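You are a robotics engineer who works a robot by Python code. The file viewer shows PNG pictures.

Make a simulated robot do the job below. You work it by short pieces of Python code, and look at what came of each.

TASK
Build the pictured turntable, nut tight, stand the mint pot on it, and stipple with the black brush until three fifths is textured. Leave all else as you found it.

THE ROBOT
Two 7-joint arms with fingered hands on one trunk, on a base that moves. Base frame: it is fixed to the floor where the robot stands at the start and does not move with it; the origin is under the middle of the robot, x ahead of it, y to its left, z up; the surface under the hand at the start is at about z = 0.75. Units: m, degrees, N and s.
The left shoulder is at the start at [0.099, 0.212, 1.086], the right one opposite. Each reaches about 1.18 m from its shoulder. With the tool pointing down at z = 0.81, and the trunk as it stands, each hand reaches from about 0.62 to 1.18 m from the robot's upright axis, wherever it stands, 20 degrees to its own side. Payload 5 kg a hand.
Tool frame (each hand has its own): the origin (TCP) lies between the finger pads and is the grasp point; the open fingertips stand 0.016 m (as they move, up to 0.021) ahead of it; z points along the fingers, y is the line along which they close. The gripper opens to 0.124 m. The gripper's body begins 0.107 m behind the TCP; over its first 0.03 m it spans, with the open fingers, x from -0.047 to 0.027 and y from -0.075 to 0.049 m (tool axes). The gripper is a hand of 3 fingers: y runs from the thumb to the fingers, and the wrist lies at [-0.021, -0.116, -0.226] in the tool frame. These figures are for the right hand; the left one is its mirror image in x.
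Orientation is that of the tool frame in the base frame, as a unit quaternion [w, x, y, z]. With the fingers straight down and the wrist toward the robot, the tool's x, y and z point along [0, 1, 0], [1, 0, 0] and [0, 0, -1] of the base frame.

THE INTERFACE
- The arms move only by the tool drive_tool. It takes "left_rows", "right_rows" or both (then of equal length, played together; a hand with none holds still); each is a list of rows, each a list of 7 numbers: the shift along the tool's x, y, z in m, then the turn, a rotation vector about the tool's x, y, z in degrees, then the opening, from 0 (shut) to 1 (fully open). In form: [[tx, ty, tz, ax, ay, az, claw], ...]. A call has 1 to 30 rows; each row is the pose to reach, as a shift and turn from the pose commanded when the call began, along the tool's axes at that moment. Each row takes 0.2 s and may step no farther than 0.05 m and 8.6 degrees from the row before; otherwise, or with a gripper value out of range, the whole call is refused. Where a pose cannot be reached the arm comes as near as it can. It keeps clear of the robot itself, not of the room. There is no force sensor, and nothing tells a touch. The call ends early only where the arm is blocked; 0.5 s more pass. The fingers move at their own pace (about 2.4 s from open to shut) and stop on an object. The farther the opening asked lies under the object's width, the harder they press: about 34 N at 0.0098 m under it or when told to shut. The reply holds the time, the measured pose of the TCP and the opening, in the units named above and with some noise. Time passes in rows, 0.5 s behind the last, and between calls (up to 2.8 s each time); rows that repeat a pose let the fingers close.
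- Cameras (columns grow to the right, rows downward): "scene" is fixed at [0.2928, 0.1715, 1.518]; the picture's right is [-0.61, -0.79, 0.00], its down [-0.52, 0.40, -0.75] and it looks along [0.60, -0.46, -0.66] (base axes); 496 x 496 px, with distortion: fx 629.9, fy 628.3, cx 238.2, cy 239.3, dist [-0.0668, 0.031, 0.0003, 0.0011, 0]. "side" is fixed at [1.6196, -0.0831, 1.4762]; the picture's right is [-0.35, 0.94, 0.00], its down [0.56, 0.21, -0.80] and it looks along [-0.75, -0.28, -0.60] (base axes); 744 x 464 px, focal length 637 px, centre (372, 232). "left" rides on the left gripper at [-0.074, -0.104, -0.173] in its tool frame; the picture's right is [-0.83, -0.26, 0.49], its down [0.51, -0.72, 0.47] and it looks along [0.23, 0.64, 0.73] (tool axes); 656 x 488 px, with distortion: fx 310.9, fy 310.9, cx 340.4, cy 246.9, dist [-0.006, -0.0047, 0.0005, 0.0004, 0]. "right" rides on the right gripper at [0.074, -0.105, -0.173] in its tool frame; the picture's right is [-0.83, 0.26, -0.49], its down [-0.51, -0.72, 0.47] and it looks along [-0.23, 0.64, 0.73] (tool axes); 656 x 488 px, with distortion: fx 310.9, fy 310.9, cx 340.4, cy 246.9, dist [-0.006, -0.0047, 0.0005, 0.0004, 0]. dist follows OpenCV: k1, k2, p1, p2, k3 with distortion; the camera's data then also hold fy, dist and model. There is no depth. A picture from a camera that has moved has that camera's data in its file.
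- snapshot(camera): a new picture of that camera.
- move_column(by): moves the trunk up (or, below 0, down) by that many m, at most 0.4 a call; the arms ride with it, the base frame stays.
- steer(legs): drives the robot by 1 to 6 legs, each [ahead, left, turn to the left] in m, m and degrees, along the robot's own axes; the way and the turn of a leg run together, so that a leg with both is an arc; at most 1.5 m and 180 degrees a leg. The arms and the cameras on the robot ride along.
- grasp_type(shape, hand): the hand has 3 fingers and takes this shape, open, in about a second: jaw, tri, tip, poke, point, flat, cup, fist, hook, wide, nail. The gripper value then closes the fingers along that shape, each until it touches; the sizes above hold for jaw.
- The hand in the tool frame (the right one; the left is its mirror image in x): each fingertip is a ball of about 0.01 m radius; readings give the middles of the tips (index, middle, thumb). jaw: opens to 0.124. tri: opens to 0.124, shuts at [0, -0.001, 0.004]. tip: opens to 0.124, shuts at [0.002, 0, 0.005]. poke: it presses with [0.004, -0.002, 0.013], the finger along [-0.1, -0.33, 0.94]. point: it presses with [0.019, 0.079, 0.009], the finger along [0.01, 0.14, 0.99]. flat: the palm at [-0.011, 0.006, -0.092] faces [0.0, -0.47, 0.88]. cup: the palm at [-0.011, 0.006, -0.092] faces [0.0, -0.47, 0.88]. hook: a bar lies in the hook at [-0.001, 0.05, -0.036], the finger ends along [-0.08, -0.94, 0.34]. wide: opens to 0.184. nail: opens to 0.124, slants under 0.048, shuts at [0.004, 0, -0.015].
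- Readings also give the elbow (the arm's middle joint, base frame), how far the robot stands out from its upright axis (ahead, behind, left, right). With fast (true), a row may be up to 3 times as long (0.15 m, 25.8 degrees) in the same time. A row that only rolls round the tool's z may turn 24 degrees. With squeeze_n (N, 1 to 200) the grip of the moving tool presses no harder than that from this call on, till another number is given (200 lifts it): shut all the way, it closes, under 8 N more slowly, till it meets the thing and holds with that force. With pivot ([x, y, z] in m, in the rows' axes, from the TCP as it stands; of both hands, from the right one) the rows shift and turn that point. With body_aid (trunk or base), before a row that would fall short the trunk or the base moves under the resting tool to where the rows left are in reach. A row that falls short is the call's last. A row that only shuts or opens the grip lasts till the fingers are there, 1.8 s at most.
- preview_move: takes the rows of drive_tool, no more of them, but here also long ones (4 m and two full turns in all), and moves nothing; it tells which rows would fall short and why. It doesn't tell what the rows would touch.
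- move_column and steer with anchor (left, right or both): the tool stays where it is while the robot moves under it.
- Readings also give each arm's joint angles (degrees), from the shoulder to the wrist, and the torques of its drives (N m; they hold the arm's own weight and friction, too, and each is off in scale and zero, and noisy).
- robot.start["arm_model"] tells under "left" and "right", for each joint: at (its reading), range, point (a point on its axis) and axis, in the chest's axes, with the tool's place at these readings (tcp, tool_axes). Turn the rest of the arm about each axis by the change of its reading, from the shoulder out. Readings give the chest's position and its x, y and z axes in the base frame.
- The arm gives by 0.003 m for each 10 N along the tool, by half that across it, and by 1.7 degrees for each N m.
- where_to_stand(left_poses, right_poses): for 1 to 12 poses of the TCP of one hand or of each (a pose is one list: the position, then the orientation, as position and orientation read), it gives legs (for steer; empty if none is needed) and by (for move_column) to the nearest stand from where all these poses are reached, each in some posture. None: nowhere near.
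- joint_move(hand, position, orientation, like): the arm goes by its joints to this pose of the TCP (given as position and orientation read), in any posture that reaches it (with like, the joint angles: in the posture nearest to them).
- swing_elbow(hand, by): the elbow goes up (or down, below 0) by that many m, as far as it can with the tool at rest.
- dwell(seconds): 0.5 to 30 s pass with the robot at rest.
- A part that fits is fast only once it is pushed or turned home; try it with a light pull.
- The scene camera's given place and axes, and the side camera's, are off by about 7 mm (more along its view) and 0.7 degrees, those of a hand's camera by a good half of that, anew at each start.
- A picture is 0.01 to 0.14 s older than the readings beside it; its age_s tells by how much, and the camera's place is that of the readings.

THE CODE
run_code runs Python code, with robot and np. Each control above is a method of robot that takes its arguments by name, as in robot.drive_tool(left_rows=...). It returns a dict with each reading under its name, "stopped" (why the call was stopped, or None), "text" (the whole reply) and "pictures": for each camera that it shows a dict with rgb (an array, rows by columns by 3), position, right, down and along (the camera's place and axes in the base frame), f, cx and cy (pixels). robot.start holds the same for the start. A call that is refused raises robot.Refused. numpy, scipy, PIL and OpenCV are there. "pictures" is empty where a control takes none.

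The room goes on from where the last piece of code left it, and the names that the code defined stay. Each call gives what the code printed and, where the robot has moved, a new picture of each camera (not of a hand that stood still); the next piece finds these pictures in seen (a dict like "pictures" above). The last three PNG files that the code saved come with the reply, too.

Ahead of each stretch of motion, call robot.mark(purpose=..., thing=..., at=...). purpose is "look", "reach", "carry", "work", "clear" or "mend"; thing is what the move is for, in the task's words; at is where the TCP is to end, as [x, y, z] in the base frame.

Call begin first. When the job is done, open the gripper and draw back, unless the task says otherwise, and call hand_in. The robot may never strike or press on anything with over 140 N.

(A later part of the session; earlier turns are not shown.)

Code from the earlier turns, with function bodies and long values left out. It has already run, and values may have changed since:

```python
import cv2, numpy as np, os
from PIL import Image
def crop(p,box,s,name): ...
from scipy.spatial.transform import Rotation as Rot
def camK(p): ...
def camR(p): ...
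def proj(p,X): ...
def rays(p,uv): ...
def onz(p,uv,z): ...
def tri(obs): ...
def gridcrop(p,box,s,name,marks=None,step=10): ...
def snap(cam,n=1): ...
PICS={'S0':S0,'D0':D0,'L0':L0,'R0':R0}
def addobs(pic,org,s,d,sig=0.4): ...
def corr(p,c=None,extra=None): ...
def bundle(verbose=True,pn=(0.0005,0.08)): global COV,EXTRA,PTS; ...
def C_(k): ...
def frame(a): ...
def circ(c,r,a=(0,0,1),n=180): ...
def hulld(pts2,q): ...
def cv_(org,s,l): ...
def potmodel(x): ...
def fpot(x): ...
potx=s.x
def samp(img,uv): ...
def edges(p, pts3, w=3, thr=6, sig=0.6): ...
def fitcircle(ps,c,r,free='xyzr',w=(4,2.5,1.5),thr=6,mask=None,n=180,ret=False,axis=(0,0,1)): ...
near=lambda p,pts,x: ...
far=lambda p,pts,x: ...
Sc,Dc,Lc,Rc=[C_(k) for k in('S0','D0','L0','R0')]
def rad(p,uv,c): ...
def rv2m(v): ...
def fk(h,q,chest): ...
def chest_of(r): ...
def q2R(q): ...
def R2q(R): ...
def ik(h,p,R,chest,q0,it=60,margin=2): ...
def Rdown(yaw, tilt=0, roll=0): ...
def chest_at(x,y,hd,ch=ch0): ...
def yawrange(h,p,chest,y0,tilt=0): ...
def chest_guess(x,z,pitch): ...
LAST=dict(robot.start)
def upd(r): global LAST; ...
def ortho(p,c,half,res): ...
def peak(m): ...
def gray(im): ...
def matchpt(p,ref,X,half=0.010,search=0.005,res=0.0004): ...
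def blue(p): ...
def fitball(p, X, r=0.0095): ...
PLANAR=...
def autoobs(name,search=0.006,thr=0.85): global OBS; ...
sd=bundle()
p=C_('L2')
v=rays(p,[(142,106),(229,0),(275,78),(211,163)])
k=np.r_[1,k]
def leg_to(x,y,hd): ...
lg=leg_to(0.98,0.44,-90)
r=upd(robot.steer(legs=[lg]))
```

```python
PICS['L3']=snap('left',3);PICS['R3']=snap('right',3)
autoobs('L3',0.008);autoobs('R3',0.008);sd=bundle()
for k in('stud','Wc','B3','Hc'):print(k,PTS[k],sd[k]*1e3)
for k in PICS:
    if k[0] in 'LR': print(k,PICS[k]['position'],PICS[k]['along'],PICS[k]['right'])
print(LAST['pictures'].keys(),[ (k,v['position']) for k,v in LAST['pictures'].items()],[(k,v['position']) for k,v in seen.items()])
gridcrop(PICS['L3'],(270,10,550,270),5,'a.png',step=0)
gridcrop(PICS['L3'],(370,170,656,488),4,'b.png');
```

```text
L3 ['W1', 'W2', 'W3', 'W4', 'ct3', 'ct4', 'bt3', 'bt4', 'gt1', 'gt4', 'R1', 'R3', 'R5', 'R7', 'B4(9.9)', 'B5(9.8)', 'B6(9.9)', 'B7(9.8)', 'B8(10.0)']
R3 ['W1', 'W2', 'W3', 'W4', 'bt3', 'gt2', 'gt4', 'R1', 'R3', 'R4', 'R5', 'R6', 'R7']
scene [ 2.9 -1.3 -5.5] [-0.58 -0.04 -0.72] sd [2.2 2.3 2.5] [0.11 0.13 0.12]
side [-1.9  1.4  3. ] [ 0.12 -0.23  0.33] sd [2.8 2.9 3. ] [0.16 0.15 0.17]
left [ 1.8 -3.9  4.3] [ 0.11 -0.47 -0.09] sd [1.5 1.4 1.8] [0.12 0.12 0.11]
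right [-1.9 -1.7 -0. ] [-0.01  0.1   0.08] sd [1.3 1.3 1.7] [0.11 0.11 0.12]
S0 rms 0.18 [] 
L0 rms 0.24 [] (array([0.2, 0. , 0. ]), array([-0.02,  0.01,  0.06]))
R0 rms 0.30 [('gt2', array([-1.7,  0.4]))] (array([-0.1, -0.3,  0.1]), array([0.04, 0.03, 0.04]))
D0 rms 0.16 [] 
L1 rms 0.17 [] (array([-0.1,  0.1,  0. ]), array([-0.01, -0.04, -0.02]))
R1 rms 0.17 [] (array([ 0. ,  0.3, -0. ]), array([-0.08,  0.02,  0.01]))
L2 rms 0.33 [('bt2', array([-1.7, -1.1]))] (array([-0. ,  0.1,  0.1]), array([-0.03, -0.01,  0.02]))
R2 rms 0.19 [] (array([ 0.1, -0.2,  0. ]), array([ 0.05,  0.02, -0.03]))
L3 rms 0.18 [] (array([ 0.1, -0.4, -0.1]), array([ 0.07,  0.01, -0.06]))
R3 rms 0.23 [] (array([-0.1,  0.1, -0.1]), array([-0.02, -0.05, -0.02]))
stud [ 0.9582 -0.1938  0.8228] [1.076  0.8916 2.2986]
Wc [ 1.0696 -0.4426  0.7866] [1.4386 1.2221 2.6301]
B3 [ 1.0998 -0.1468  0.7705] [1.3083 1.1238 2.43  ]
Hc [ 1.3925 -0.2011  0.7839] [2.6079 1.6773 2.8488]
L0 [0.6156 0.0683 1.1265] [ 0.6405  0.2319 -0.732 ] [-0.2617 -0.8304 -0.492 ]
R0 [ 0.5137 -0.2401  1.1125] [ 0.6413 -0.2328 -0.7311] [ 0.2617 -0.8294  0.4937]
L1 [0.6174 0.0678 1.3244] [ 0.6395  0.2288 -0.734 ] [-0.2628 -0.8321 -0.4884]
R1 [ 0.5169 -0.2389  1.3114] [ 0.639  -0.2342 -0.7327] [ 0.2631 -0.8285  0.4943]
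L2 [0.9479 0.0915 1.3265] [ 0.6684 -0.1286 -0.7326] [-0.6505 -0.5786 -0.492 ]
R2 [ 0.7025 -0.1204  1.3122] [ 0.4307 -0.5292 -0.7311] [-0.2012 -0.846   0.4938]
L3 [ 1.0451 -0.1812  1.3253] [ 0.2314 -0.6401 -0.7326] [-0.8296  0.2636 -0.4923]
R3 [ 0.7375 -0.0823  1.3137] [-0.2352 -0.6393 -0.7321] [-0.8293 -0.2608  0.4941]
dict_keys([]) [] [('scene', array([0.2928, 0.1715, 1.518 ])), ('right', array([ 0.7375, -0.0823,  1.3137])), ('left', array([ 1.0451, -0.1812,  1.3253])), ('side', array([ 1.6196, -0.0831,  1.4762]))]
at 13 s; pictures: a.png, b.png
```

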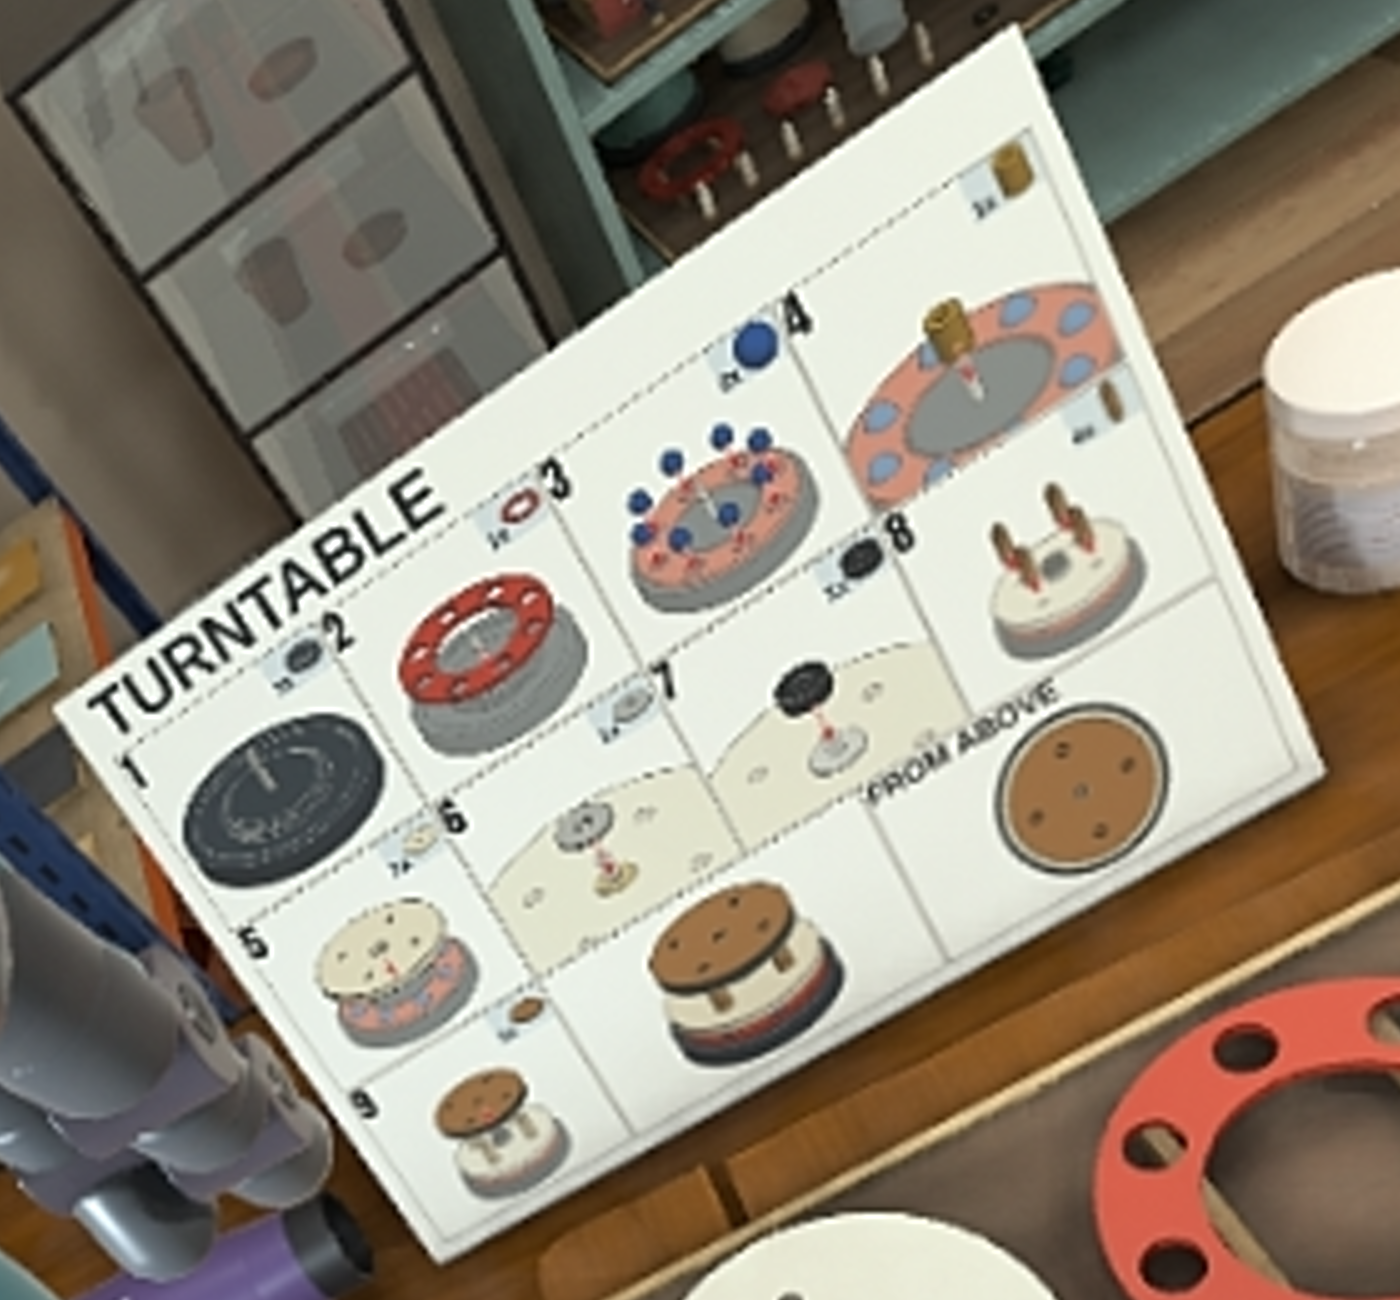

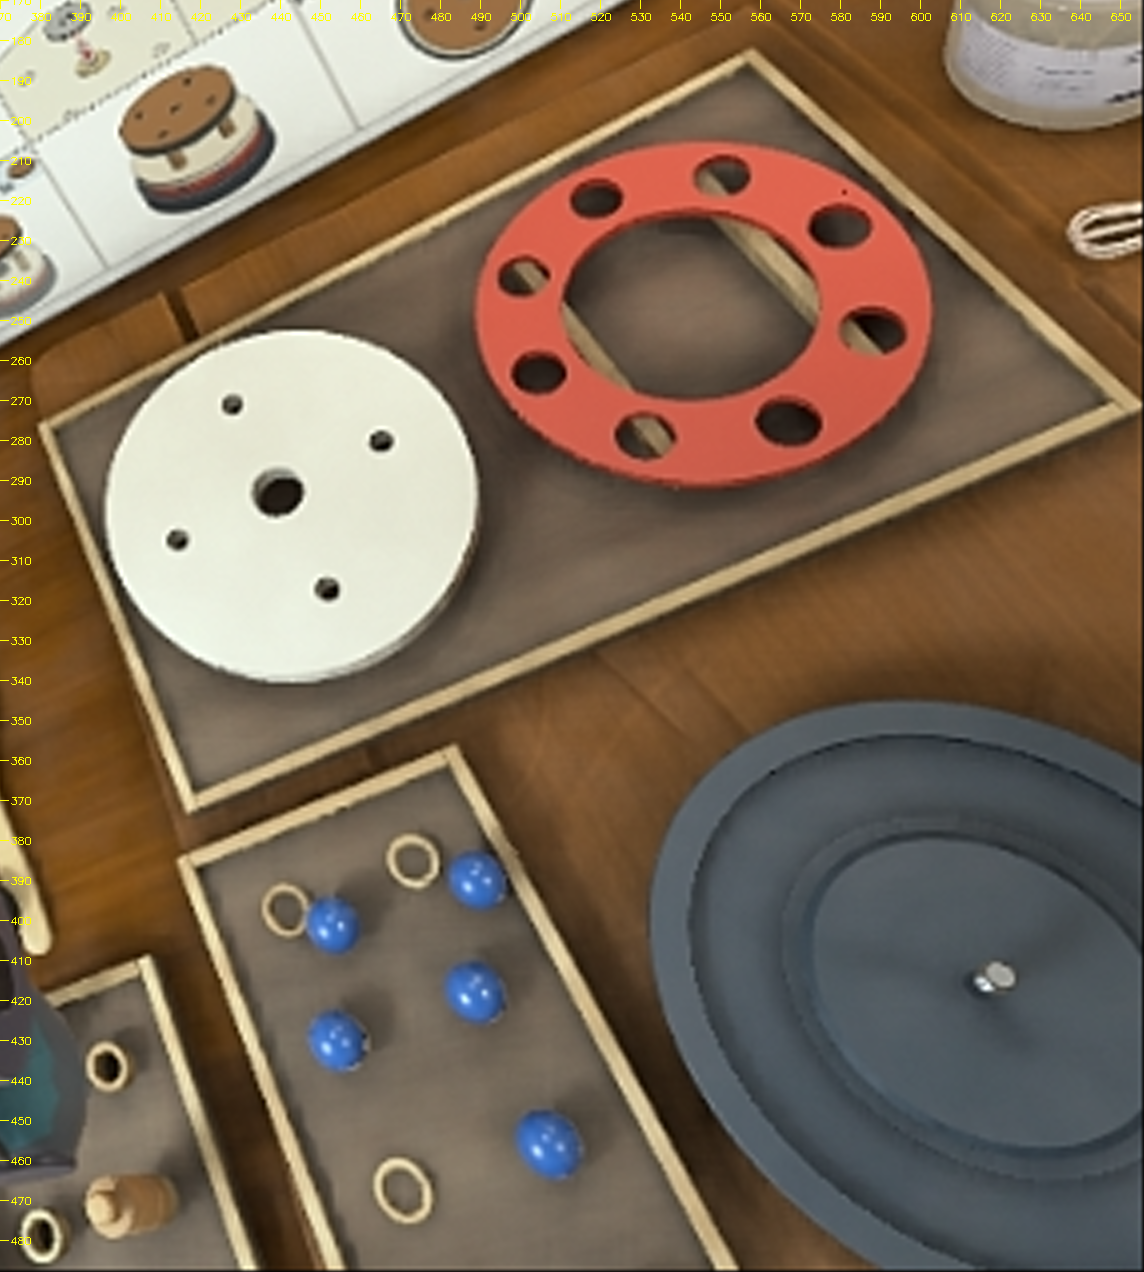

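```python
from scipy.spatial.transform import Slerp
from scipy.interpolate import PchipInterpolator
def orthon(R): U,S,Vt=np.linalg.svd(R);return U@Vt
MOUNT={'left':(np.array([-0.074,-0.104,-0.173]),orthon(np.array([[-0.8299,-0.2621,0.4925],[0.5073,-0.7219,0.4707],[0.2322,0.6404,0.7321]]))),
       'right':(np.array([0.074,-0.105,-0.173]),orthon(np.array([[-0.8299,0.2621,-0.4925],[-0.5073,-0.7219,0.4707],[-0.2322,0.6404,0.7321]])))}
def tool_from_cam(p,extra=None):
    q=corr(p,np.zeros(6),extra);mp,mR=MOUNT[p['cam']]
    R=camR(q).T@mR;return q['position']-R@mp,R
CMD={};GRIP={'left':1.0,'right':1.0}
for h,k in(('left','L3'),('right','R3')):
    p,R=tool_from_cam(PICS[k],EXTRA[k]);print(p,LAST[h+'_position'],np.degrees(Rot.from_matrix(R@Rdown(-90).T).as_rotvec()))
    CMD[h]=((p+LAST[h+'_position'])/2,Rdown(-90.0))
def path(h,wps,vmax=0.04,wmax=7.0,n=None,grip=None,start=None,ease=True):
    """wps: list of (pos,R or None). Smooth path through them; returns [(p,R,claw)]"""
    p0,R0=start if start is not None else CMD[h]
    Ps=[p0];Rs=[R0]
    for p,R in wps: Ps.append(np.array(p,float) if p is not None else Ps[-1]);Rs.append(R if R is not None else Rs[-1])
    Ps=np.array(Ps);RR=Rot.from_matrix(np.array(Rs))
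    dl=np.linalg.norm(np.diff(Ps,axis=0),axis=1)/vmax;da=np.degrees((RR[:-1].inv()*RR[1:]).magnitude())/wmax
    u=np.r_[0,np.cumsum(np.maximum(np.maximum(dl,da),1e-3))]
    f=PchipInterpolator(u,Ps) if len(Ps)>2 else (lambda t:np.stack([np.interp(t,u,Ps[:,i]) for i in range(3)],-1));sl=Slerp(u,RR)
    t=np.linspace(0,u[-1],600);pp=f(t);rr=sl(t)
    c=np.r_[0,np.cumsum(np.maximum(np.linalg.norm(np.diff(pp,axis=0),axis=1)/vmax,np.degrees((rr[:-1].inv()*rr[1:]).magnitude())/wmax)+1e-9)]
    N=n or max(1,int(np.ceil(c[-1]+(2 if ease and c[-1]>1 else 0))))
    w=np.ones(N)
    if ease and N>=3:
        w=np.minimum(1,np.minimum(np.arange(N)+0.7,np.arange(N)[::-1]+0.55)/1.7)
    s=np.cumsum(w)/w.sum();tt=np.minimum(np.interp(s*c[-1],c,t),u[-1])
    g0=GRIP[h];g1=g0 if grip is None else grip
    return [(f(x),sl(x).as_matrix(),g1) for x in tt]
def torows(h,poses):
    p0,R0=CMD[h]
    return [[float(a) for a in np.r_[R0.T@(p-p0),np.degrees(Rot.from_matrix(R0.T@R).as_rotvec()),g]] for p,R,g in poses]
HIST=[]
def report(h):
    p,R=CMD[h];m=np.array(LAST[h+'_position']);e=np.degrees(Rot.from_matrix(q2R(LAST[h+'_orientation'])@R.T).as_rotvec())
    print(f"{h}: cmd {np.round(p,4)} meas-cmd mm {np.round((m-p)*1e3,1)} rot {np.round(e,1)} w {LAST[h+'_width']} elbow {np.round(LAST[h+'_elbow'],2)}")
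def drive(left=None,right=None,quiet=False,**kw):
    d={k:list(v) for k,v in(('left',left),('right',right)) if v}
    N=max(len(v) for v in d.values())
    for v in d.values(): v+= [v[-1]]*(N-len(v))
    for i in range(0,N,30):
        r=upd(robot.drive_tool(**{h+'_rows':torows(h,v[i:i+30]) for h,v in d.items()},**kw))
        for h,v in d.items():
            p,R,g=v[i:i+30][-1];CMD[h]=(np.array(p),R);GRIP[h]=g
            HIST.append((h,CMD[h],{k:x for k,x in r.items() if k!='pictures'}))
        ex=[l for l in r['text'].split('\n') if l.split(':')[0] not in robot.start]
        if ex: print('NOTE',ex)
        if r['stopped'] or ex: break
    if not quiet:
        for h in d: report(h)
    return r
def preview(h,poses):
    rows=torows(h,poses)
    if len(rows)>30: rows=[rows[int(round(i))] for i in np.linspace(0,len(rows)-1,30)]
    return robot.preview_move(**{h+'_rows':rows})['text']
def capsules(h,q,chest):
    t,R,pts,_=fk(h,q,chest);s=1 if h=='right' else -1
    return [(pts[1],pts[3],0.075),(pts[3],pts[4],0.095),(pts[4],pts[4]+0.7*(pts[5]-pts[4]),0.085),(pts[4],pts[5],0.05),(pts[5],pts[6],0.06),(pts[6],t+R@[0,0,-0.1],0.045),(t+R@[0,0.05,-0.1],t+R@[0,0.07,0],0.022),(t+R@[0,-0.05,-0.1],t+R@[0,-0.07,0],0.018),(t+R@[0.074*s,-0.105,-0.18],pts[6],0.025)]
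def cappts(caps):
    P_=[];r_=[]
    for a,b,r in caps:
        for s in np.linspace(0,1,8): P_.append(a+s*(b-a));r_.append(r)
    return np.array(P_),np.array(r_)
def occl(caps,cam,pts):
    P_,r_=cappts(caps);o=cam['position'];m=9
    for X in pts:
        d=X-o;L_=np.linalg.norm(d);d=d/L_;t=np.clip((P_-o)@d,0,L_);m=min(m,(np.linalg.norm(P_-o-t[:,None]*d,axis=1)-r_).min())
    return m
def clear(caps,pts):
    P_,r_=cappts(caps);return (np.linalg.norm(P_[:,None]-pts[None],axis=2)-r_[:,None]).min()
potpts=np.r_[potmodel(potx)[0][::6],potmodel(potx)[1][::6]]
brushpts=np.linspace((0.6,-0.34,0.89),(0.71,-0.15,0.89),8)
watch=np.r_[circ((0.958,-0.194,0.78),0.09,n=8),circ((0.958,-0.194,0.87),0.08,n=8),[[1.15,-0.1,0.76],[1.27,-0.34,0.76],[1.39,-0.2,0.78],[0.883,-0.438,0.78],[1.07,-0.44,0.78]]]
ch=chest_of(LAST)
for p,yw in [((0.55,-0.18,1.05),-90),((0.5,-0.15,1.0),-100),((0.45,-0.12,1.0),-110),((0.4,-0.1,0.98),-110),((0.45,-0.05,0.95),-110),((0.5,0.0,0.9),-110),((0.42,0.0,0.9),-110),((0.45,-0.2,1.0),-100)]:
    q,e=ik('right',np.array(p),Rdown(yw),ch,LAST['right_joint angles']);c=capsules('right',q,ch)
    print(p,yw,q.round(),round(e,4),'occl %.3f'%occl(c,Sc,watch),'clear %.3f'%clear(c,np.r_[potpts,brushpts]),fk('right',q,ch)[2][3].round(2))
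```

```text
[ 1.1186 -0.2855  1.1524] [1.1166, -0.2876, 1.153] [-0.0172  0.0585 -0.0636]
[ 0.6631 -0.1867  1.1407] [0.6646, -0.1845, 1.1395] [ 0.0983  0.1059 -0.0925]
(0.55, -0.18, 1.05) -90 [ 37.  58.   4. 124.  54. -90.  26.] 0.0001 occl -0.052 clear 0.161 [0.36 0.28 1.05]
(0.5, -0.15, 1.0) -100 [ 22.  58.  14. 125.  48. -86.  31.] 0.0001 occl -0.028 clear 0.171 [0.36 0.34 1.04]
(0.45, -0.12, 1.0) -110 [ 15.  56.  23. 126.  45. -89.  35.] 0.0 occl -0.010 clear 0.231 [0.36 0.38 1.03]
(0.4, -0.1, 0.98) -110 [  9.  53.  31. 123.  46. -86.  27.] 0.0 occl 0.034 clear 0.267 [0.37 0.41 1.01]
(0.45, -0.05, 0.95) -110 [  1.  48.  33. 132.  42. -86.  30.] 0.0 occl 0.015 clear 0.212 [0.4  0.46 0.99]
(0.5, 0.0, 0.9) -110 [ -8.  42.  31. 139.  34. -82.  34.] 0.0 occl 0.049 clear 0.163 [0.43 0.52 0.98]
(0.42, 0.0, 0.9) -110 [ -7.  40.  40. 132.  41. -80.  22.] 0.0 occl 0.084 clear 0.236 [0.44 0.53 0.96]
(0.45, -0.2, 1.0) -100 [ 29.  59.   9. 115.  49. -83.  25.] 0.0 occl -0.008 clear 0.186 [0.35 0.31 1.05]
at 13 s; pictures: none, as the robot has not moved
```

```python
Sc,Dc=C_('S0'),C_('D0')
cage=fitcircle([Dc,C_('S1'),C_('L3')],np.r_[np.mean([PTS[f'R{i}'] for i in (1,5,2,6,3,7)],0)],0.080,w=(2,1.2),mask=far)[0];print(cage)
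pl=path('left',[((cage[0]+0.03,cage[1]+0.02,0.93),None),((cage[0],cage[1],0.82),None)],grip=0.97)
pr=path('right',[((0.48,-0.11,1.07),Rdown(-100)),((0.43,-0.05,0.94),Rdown(-105))],n=len(pl))
print(len(pl),preview('left',pl),preview('right',pr))
robot.mark(purpose='reach',thing='red cage of the turntable',at=[float(cage[0]),float(cage[1]),0.77])
r=upd(robot.grasp_type(shape='wide',hand='left'));print(r['left_fingertips'],r['left_width'])
r=drive(left=pl,right=pr);print(r['text'])
```

```text
[ 0.8857 -0.4361  0.7815  0.0794]
14 every row is in reach
left fingertips at the last pose, as now bent (base frame): [[0.876, -0.507, 0.816], [0.901, -0.508, 0.815], [0.885, -0.364, 0.818]] every row is in reach
right fingertips at the last pose, as now bent (base frame): [[0.419, -0.119, 0.936], [0.395, -0.114, 0.935], [0.448, 0.021, 0.938]]
[[-0.0089, 0.1005, -0.0179], [0.0162, 0.0998, -0.0164], [0.0003, -0.1012, -0.0182]] 0.1826
NOTE ["left joints allow a turn about the tool's z of: [100.0, -90.0]", "right joints allow a turn about the tool's z of: [50.0, -220.0]"]
left: cmd [ 0.8857 -0.4361  0.82  ] meas-cmd mm [ 1.  -1.4  0.5] rot [ 0.2  0.  -0. ] w 0.1781 elbow [ 1.23 -0.02  1.01]
right: cmd [ 0.43 -0.05  0.94] meas-cmd mm [-1.1  1.6  1.1] rot [ 0.1 -0.  -0.1] w 0.1237 elbow [0.41 0.47 0.98]
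t: 17.3
left_position: [0.8867, -0.4375, 0.8205]
left_orientation: [-0.002, 1.0, 0.0, 0.0]
left_width: 0.1781
left_shape: wide
left_fingertips: [[-0.0086, 0.0983, -0.0167], [0.0165, 0.0989, -0.0157], [-0.0001, -0.0986, -0.0165]]
left_joint angles: [75.6, 8.3, -58.1, 72.2, 18.2, -74.4, 51.7]
left_joint torques: [38.98, -7.36, 14.18, 12.71, -0.84, 0.53, -0.37]
left_elbow: [1.228, -0.0174, 1.008]
right_position: [0.4289, -0.0484, 0.9411]
right_orientation: [-0.001, 0.991, -0.131, 0.0]
right_width: 0.1237
right_shape: jaw
right_fingertips: [[0.009, 0.0707, 0.0046], [-0.0161, 0.0726, 0.0052], [-0.0001, -0.0719, 0.0017]]
right_joint angles: [0.6, 46.0, 35.7, 129.0, 45.3, -83.4, 21.2]
right_joint torques: [8.25, 28.84, 13.74, 8.69, -0.48, 1.36, 0.07]
right_elbow: [0.4074, 0.471, 0.976]
left joints allow a turn about the tool's z of: [100.0, -90.0]
right joints allow a turn about the tool's z of: [50.0, -220.0]
trunk travel left (down, up): [-0.473, 0.09]
robot x, y, heading: [0.9759, 0.4303, -90.0]
stands out: [0.989, 0.26, 0.345, 0.659]
chest position: [0.9778, 0.3915, 1.2901]
chest axes: [[-0.0011, -0.9196, -0.3929], [1.0, -0.0012, 0.0], [-0.0005, -0.3929, 0.9196]]
at 17 s; pictures: scene, right, left, side
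```

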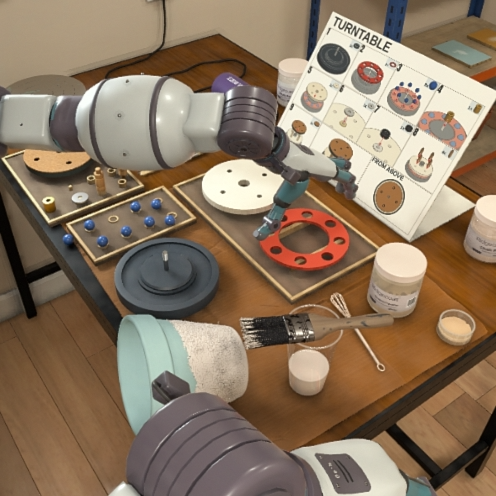

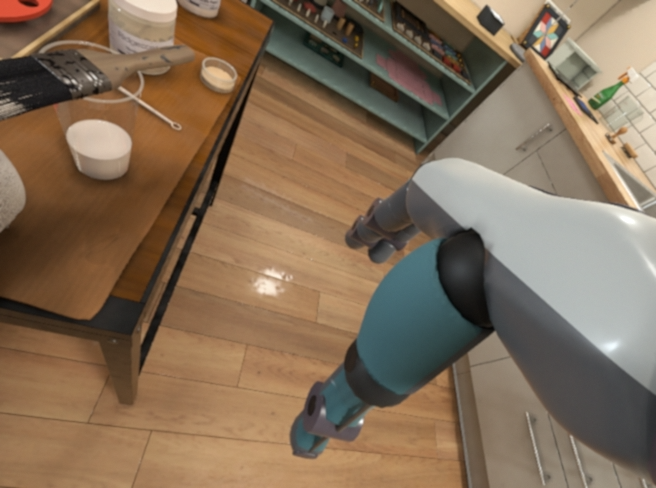

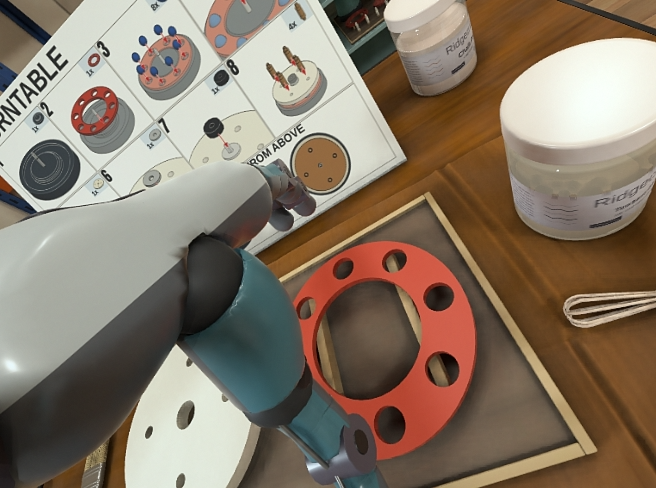

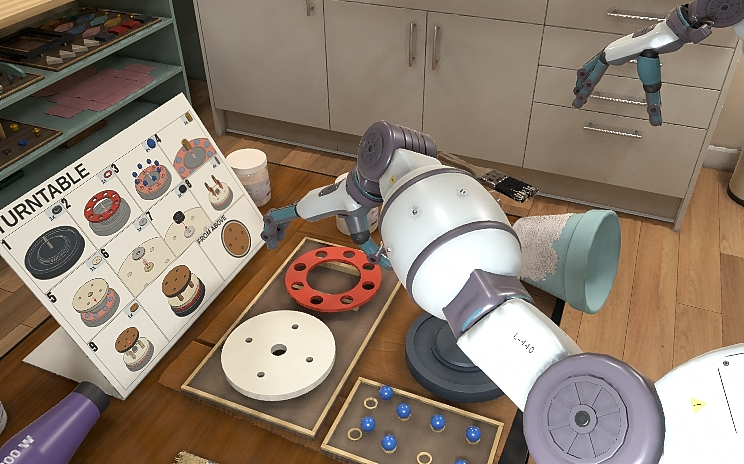

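```python
def drive(left=None,right=None,quiet=False,**kw):
    d={k:list(v) for k,v in(('left',left),('right',right)) if v}
    N=max(len(v) for v in d.values())
    for v in d.values(): v+= [v[-1]]*(N-len(v))
    for i in range(0,N,30):
        r=upd(robot.drive_tool(**{h+'_rows':torows(h,v[i:i+30]) for h,v in d.items()},**kw))
        for h,v in d.items():
            p,R,g=v[i:i+30][-1];CMD[h]=(np.array(p),R);GRIP[h]=g
            HIST.append((h,CMD[h],{k:x for k,x in r.items() if k!='pictures'}))
        ex=[l for l in r['text'].split('\n') if l.split(':')[0] not in robot.start and 'joints allow a turn' not in l]
        if ex: print('NOTE',ex)
        if r['stopped'] or ex:
            if not quiet:
                for h in d: report(h)
            raise RuntimeError('call ended with a note')
    if not quiet:
        for h in d: report(h)
    return r
def CX(k): return corr(PICS[k],None,EXTRA.get(k))
def tips(h,pose=None,r=None):
    p,R=pose or CMD[h];return p+np.array((r or LAST)[h+'_fingertips'])@R.T
def spheres(p,cs,r=0.01,n=24): return np.concatenate([proj(p,circ(c,r,c-p['position'],n)) for c in cs])
def around(p,X,half,name,marks=None,size=1000,step=10):
    uv=proj(p,X)[0];d=np.dot(np.array(X)-p['position'],p['along']);hw=p['f']*half/d
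    b=(int(uv[0]-hw),int(uv[1]-hw*0.8),int(uv[0]+hw),int(uv[1]+hw*0.8));s=round(size/(2*hw),1)
    gridcrop(p,b,s,name,marks,step);print(name,'org',b[:2],'s',s);return b[:2],s
PICS['L4']=snap('left',2);PICS['R4']=snap('right',2);S=corr(snap('scene',3));D=corr(snap('side',3))
autoobs('L4',0.005);sd=bundle()
p,R=tool_from_cam(PICS['L4'],EXTRA['L4']);print(p-CMD['left'][0],np.degrees(Rot.from_matrix(R@CMD['left'][1].T).as_rotvec()))
S=corr(snap('scene',3));D=corr(snap('side',3))
T=tips('left')
around(S,CMD['left'][0],0.13,'a.png',spheres(S,T));around(D,CMD['left'][0],0.13,'b.png',spheres(D,T))
gridcrop(PICS['L4'],(220,120,520,488),3,'c.png',spheres(CX('L4'),T));
```

```text
L4 ['W4', 'R1', 'R3', 'R7']
scene [ 3.9 -1.  -6.1] [-0.59 -0.1  -0.73] sd [2.  2.3 2. ] [0.11 0.12 0.11]
side [-2.5  1.   1.4] [ 0.06 -0.22  0.23] sd [2.7 2.8 2.4] [0.15 0.14 0.16]
left [ 2.3 -4.   3.6] [ 0.04 -0.58 -0.11] sd [1.2 1.2 1.6] [0.11 0.09 0.1 ]
right [-1.8 -1.4  0.1] [0.02 0.06 0.07] sd [1.2 1.3 1.6] [0.1  0.1  0.11]
S0 rms 0.18 [] 
L0 rms 0.24 [] (array([0.2, 0. , 0.1]), array([-0.03,  0.02,  0.07]))
R0 rms 0.30 [('gt2', array([-1.7,  0.4]))] (array([-0. , -0.3,  0.2]), array([0.03, 0.03, 0.04]))
D0 rms 0.16 [] 
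L1 rms 0.17 [] (array([-0.1,  0.1, -0. ]), array([ 0.  , -0.03, -0.02]))
R1 rms 0.17 [] (array([ 0. ,  0.3, -0.1]), array([-0.07,  0.03,  0.01]))
L2 rms 0.34 [('bt2', array([-1.7, -1.1]))] (array([-0.1,  0.1,  0.1]), array([-0.02, -0.02,  0.02]))
R2 rms 0.20 [] (array([ 0.1, -0.2,  0. ]), array([ 0.07,  0.01, -0.03]))
L3 rms 0.17 [] (array([ 0. , -0.3,  0.1]), array([ 0.07, -0.01, -0.03]))
R3 rms 0.22 [] (array([-0.2,  0.1, -0.1]), array([-0.02, -0.07, -0.02]))
L4 rms 0.14 [] (array([ 0.1, -0.1, -0.2]), array([-0.02, -0.01, -0.04]))
[ 0.0013  0.0008 -0.0002] [ 0.107  -0.018  -0.0285]
a.png org (230, 159) s 6.7
b.png org (252, 193) s 6.3
at 17 s; pictures: a.png, b.png, c.png
```

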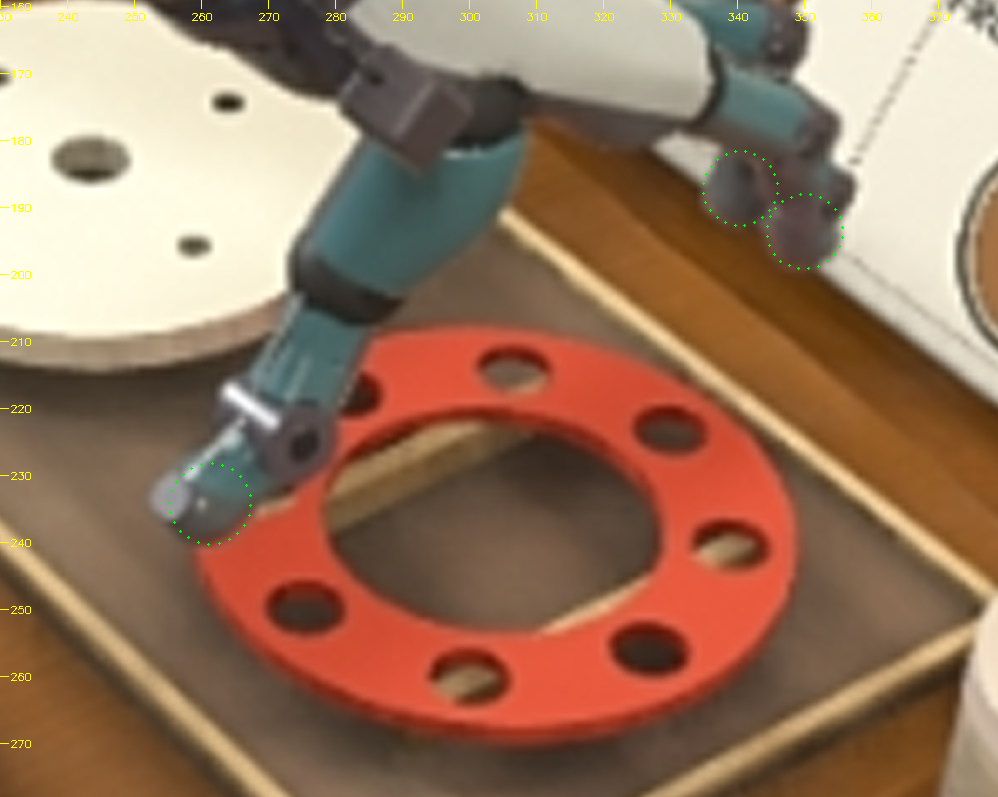

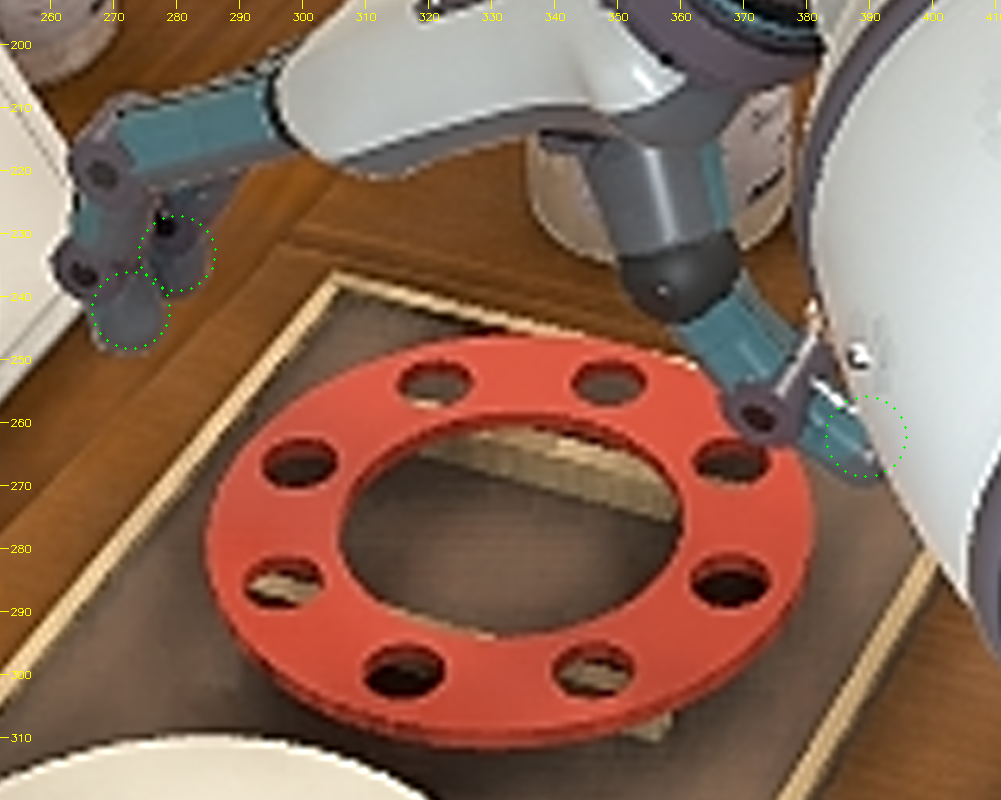

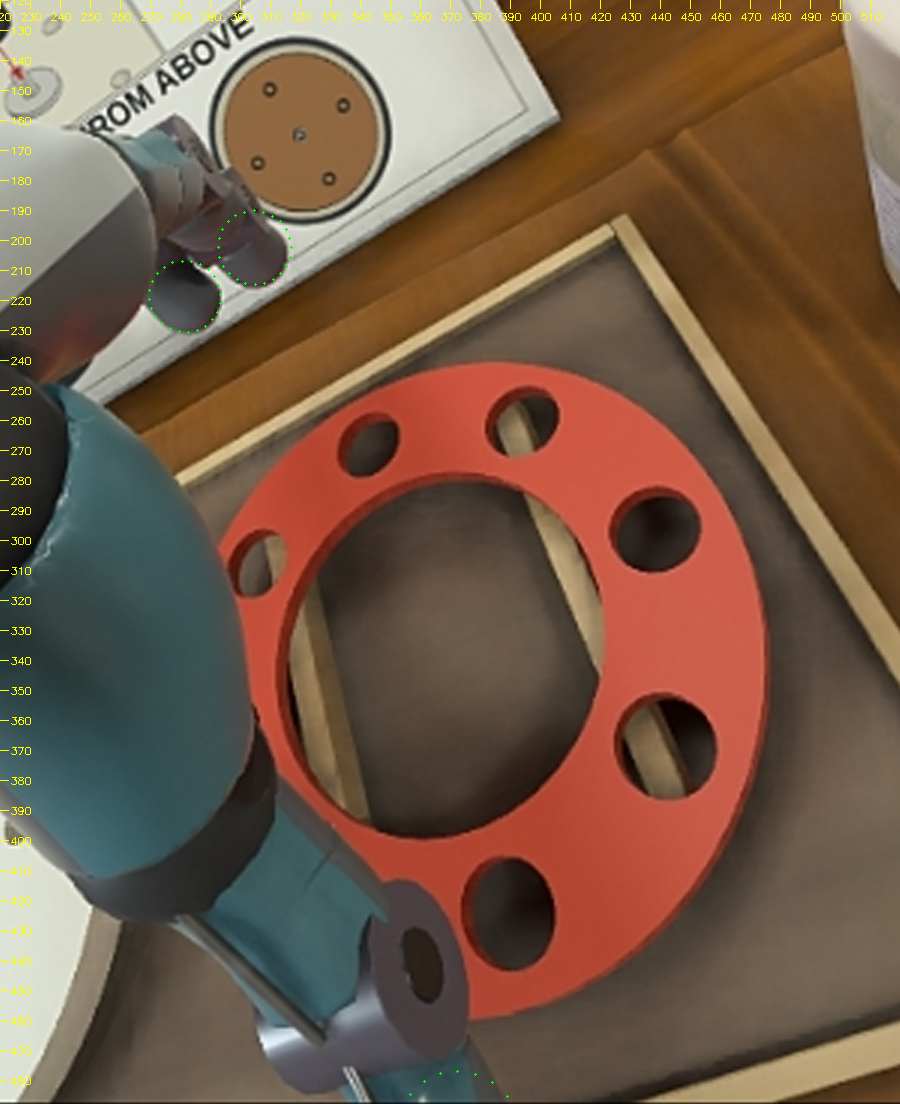

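```python
pL,RL=CMD['left']
X,e=tri([(S,(275.2,225.4)),(CX('L4'),(361,441.5))]);print('IP cap tool',RL.T@(X-pL),e)
v=rays(D,(372.4,259))[0];X2=D['position']+v*((pL[0]+0.012-D['position'][0])/v[0]);print('other cap',RL.T@(X2-pL))
v=rays(D,(360,237))[0];X2=D['position']+v*((pL[0]-D['position'][0])/v[0]);print('MCP',RL.T@(X2-pL))
# jaw-open geometry from the start pictures (right hand)
pR,RR_=tool_from_cam(PICS['R0'],EXTRA['R0'])
X,e=tri([(C_('S0'),(414.3,315)),(CX('R0'),(312,404.5))]);print('jaw IP cap',RR_.T@(X-pR),e)
def sideview(p,pose,xoff,name,yr=(-0.13,0.13),zr=(-0.14,0.04),res=0.00025):
    P0,R0=pose;Y,Z=np.meshgrid(np.arange(*yr,res),np.arange(*zr,res))
    pts=P0+np.stack([xoff+0*Y,Y,Z],-1).reshape(-1,3)@R0.T
    uv=proj(p,pts).reshape(*Y.shape,2).astype(np.float32)
    im=cv2.remap(np.ascontiguousarray(p['rgb']),uv[...,0],uv[...,1],cv2.INTER_CUBIC)
    for y in np.arange(-0.12,0.13,0.02):
        for z in np.arange(-0.12,0.04,0.02): cv2.circle(im,(int((y-yr[0])/res),int((z-zr[0])/res)),2,(255,255,0) if abs(y)+abs(z)>1e-6 else (255,0,0),-1)
    Image.fromarray(im).save(name)
sideview(D,CMD['left'],0,'a.png');sideview(S,CMD['left'],0,'b.png');sideview(D,CMD['right'],0,'c.png')
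```

```text
IP cap tool [-0.0089 -0.077  -0.0306] [array([-0., -0.]), array([ 0., -0.])]
other cap [ 0.012  -0.0746 -0.0256]
MCP [ 0.     -0.0495 -0.0536]
jaw IP cap [ 0.0159 -0.067  -0.0239] [array([0.6, 0.2]), array([-0.2, -1.7])]
at 17 s; pictures: a.png, b.png, c.png
```

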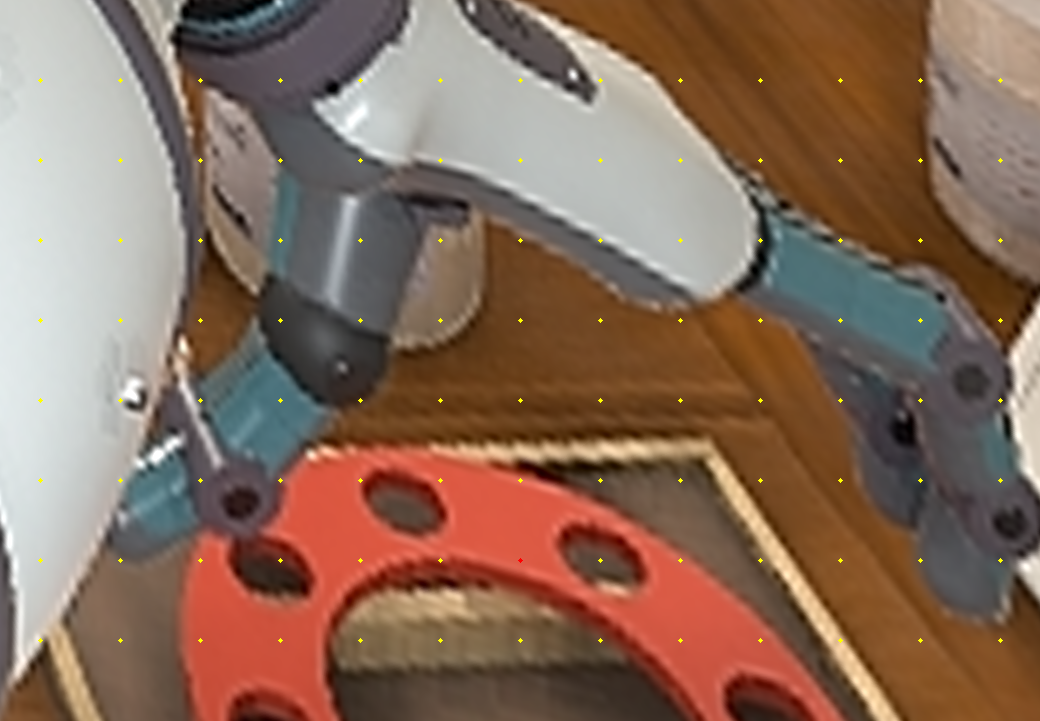

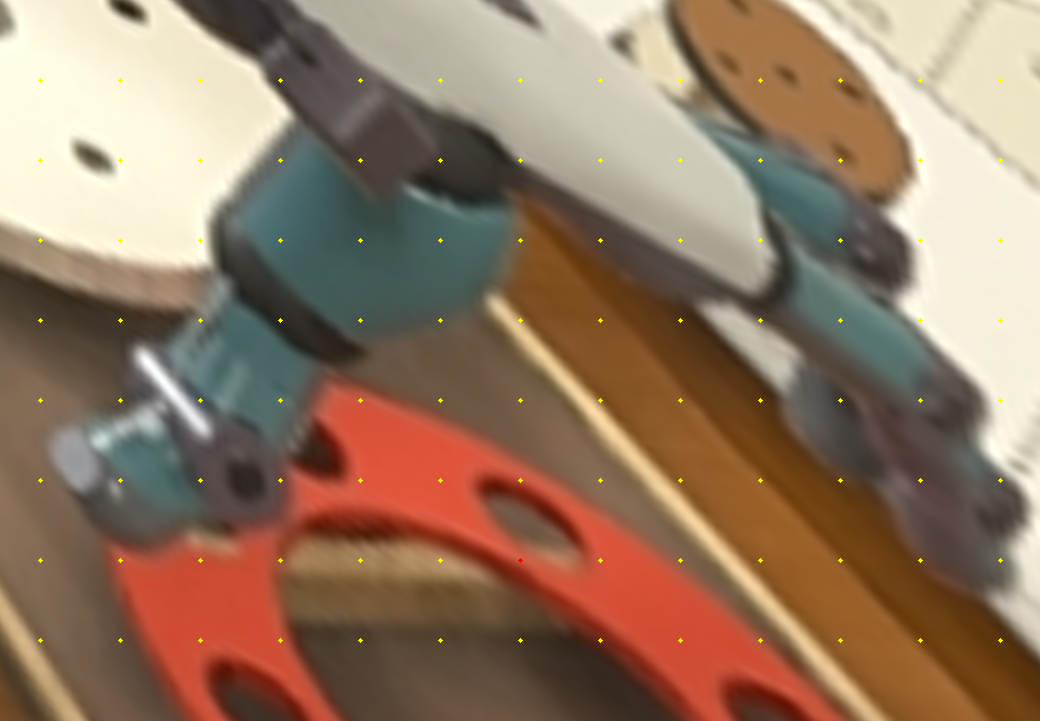

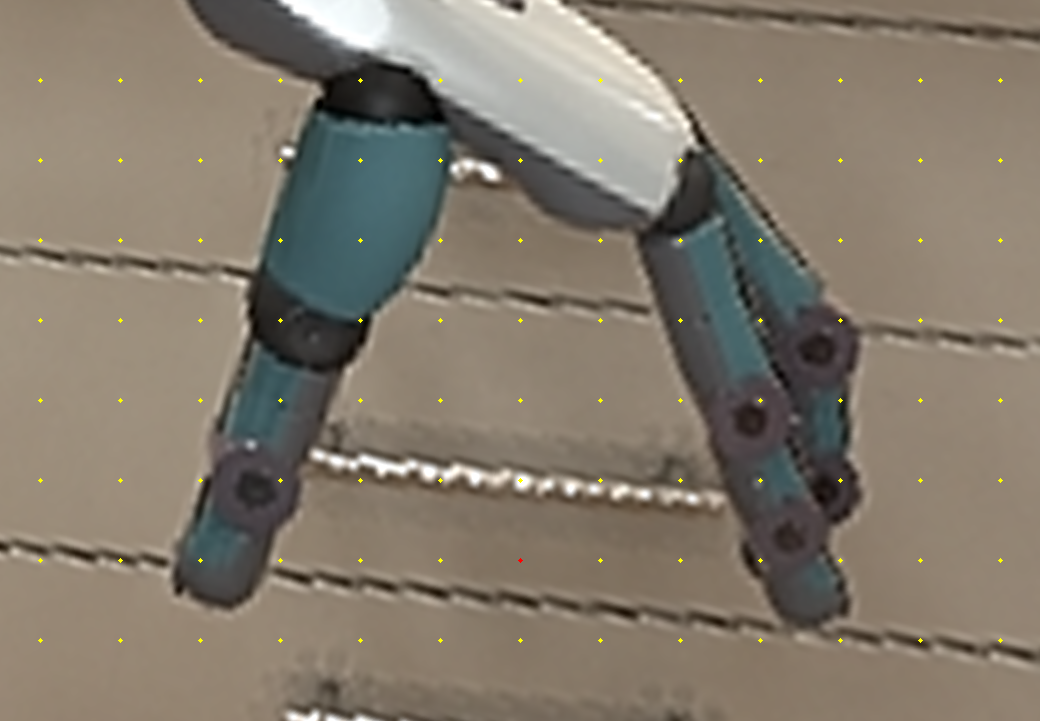

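```python
def shiftcmd(h,d,rot=None):
    p,R=CMD[h];CMD[h]=(p+np.array(d),R if rot is None else Rot.from_rotvec(np.radians(rot)).as_matrix()@R)
def hold(h,g,n=1,pose=None):
    p,R=pose or CMD[h];return [(p,R,g)]*n
def then(poses,g,n=1): return poses+[(poses[-1][0],poses[-1][1],g)]*n
cage=fitcircle([C_('D0'),C_('S1'),CX('L3'),CX('L4')],cage[:3],0.0458,w=(2,1.2),mask=near)[0];print(cage)
cage=fitcircle([C_('D0'),C_('S1'),CX('L3'),CX('L4')],cage[:3],0.080,w=(2,1.2),mask=far)[0];print(cage)
shiftcmd('left',(0.001,0,0))
g=np.array([cage[0]-0.002,cage[1]+0.002,cage[2]-0.0108])
r=drive(left=then(path('left',[(g,None)],vmax=0.02),0.83),squeeze_n=18)
print(r['left_fingertips'],tips('left'))
S=corr(snap('scene',2));D=corr(snap('side',2));Lp=corr(snap('left'))
sideview(D,CMD['left'],0,'a.png');sideview(S,CMD['left'],0,'b.png')
```

```text
[ 0.8862 -0.4367  0.7802  0.0459]
[ 0.886  -0.4367  0.7801  0.0801]
left: cmd [ 0.884  -0.4347  0.7693] meas-cmd mm [-1.3  1.4  1. ] rot [ 0.  0. -0.] w 0.1583 elbow [ 1.21 -0.01  0.99]
[[-0.0098, 0.0869, -0.0077], [0.0165, 0.0865, -0.0066], [-0.0007, -0.089, -0.0084]] [[ 0.8742 -0.5216  0.777 ]
 [ 0.9005 -0.5212  0.7759]
 [ 0.8833 -0.3457  0.7777]]
at 20 s; pictures: scene, left, side, a.png, b.png
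```

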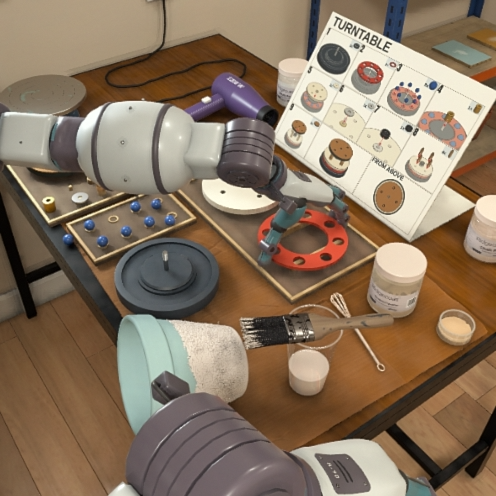

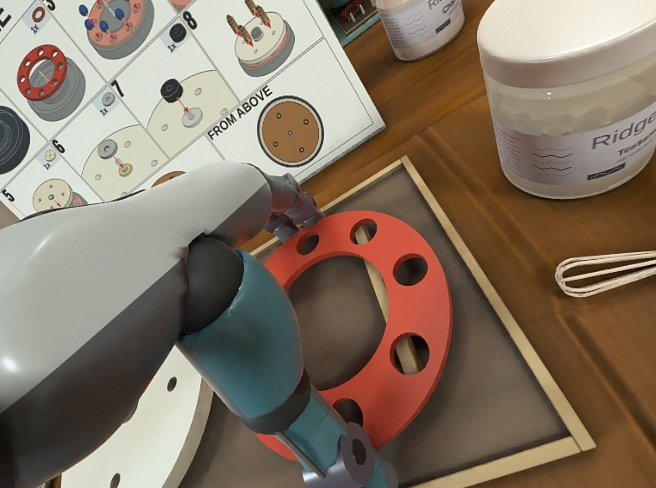

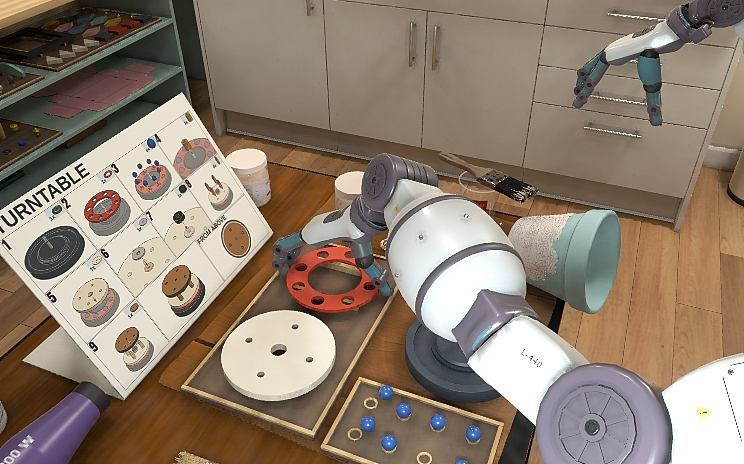

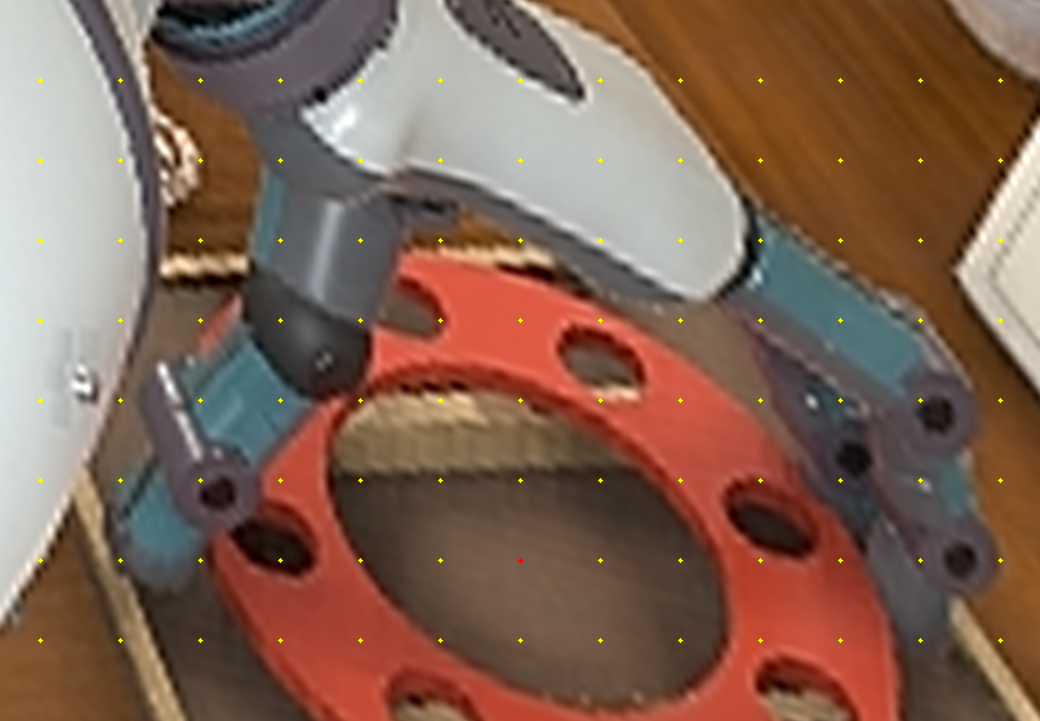

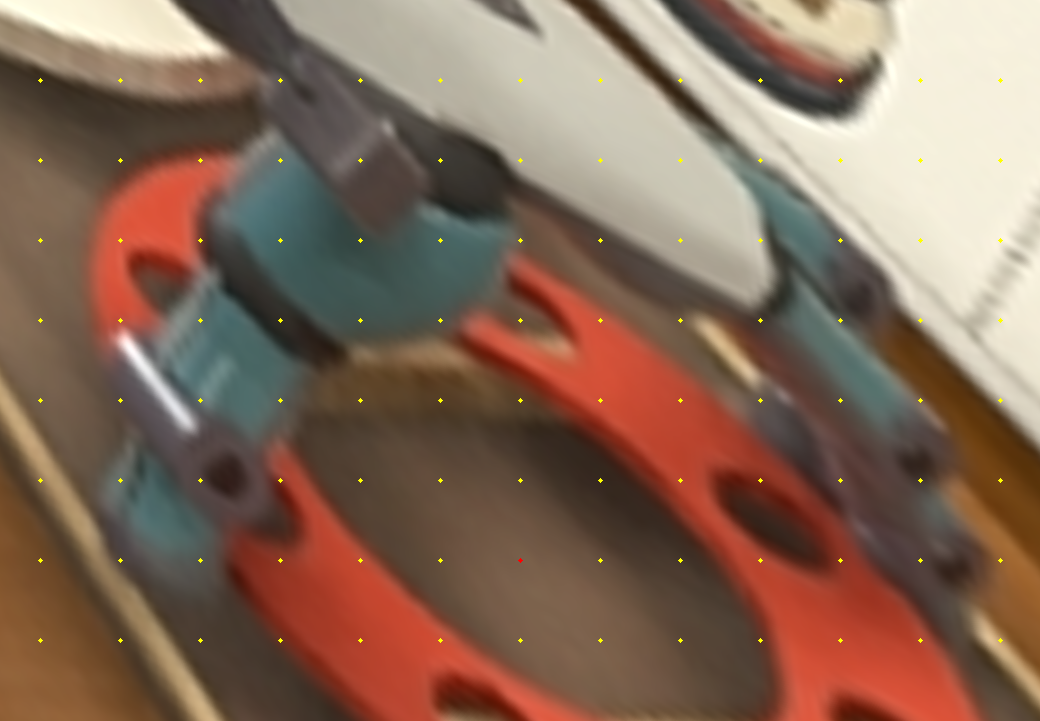

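```python
PLANAR=[k for k in PLANAR if k[0]!='R']
base=fitcircle([C_('D0'),C_('S0'),CX('L0'),CX('L2'),CX('L3'),CX('R2')],(0.958,-0.194,0.776),0.088,w=(3,2,1.2))[0];print(base,PTS['stud'])
off=CMD['left'][0]-cage[:3];print(off)
tgt=np.r_[base[:2]+off[:2],0.790]
robot.mark(purpose='carry',thing='red cage onto the turntable base',at=[float(tgt[0]),float(tgt[1]),0.77])
p0=CMD['left'][0]
pl=path('left',[(p0+(0,0,0.02),None)],vmax=0.008,n=3,ease=False)
pl+=path('left',[(p0+(0.004,0.012,0.065),None),((tgt[0]-0.004,tgt[1]-0.015,0.84),None),(tgt,None)],vmax=0.03,start=pl[-1][:2])
print(len(pl));r=drive(left=pl);print(r['left_fingertips'])
```

```text
[ 0.9582 -0.1934  0.7763  0.0879] [ 0.9585 -0.1936  0.8222]
[-0.002   0.002  -0.0108]
16
left: cmd [ 0.9562 -0.1914  0.79  ] meas-cmd mm [-2.1 -1.   1.7] rot [ 0.1  0.  -0.1] w 0.1571 elbow [1.37 0.1  0.93]
[[-0.0092, 0.0871, -0.0055], [0.0149, 0.0872, -0.0061], [-0.0007, -0.089, -0.0084]]
at 24 s; pictures: scene, left, side
```

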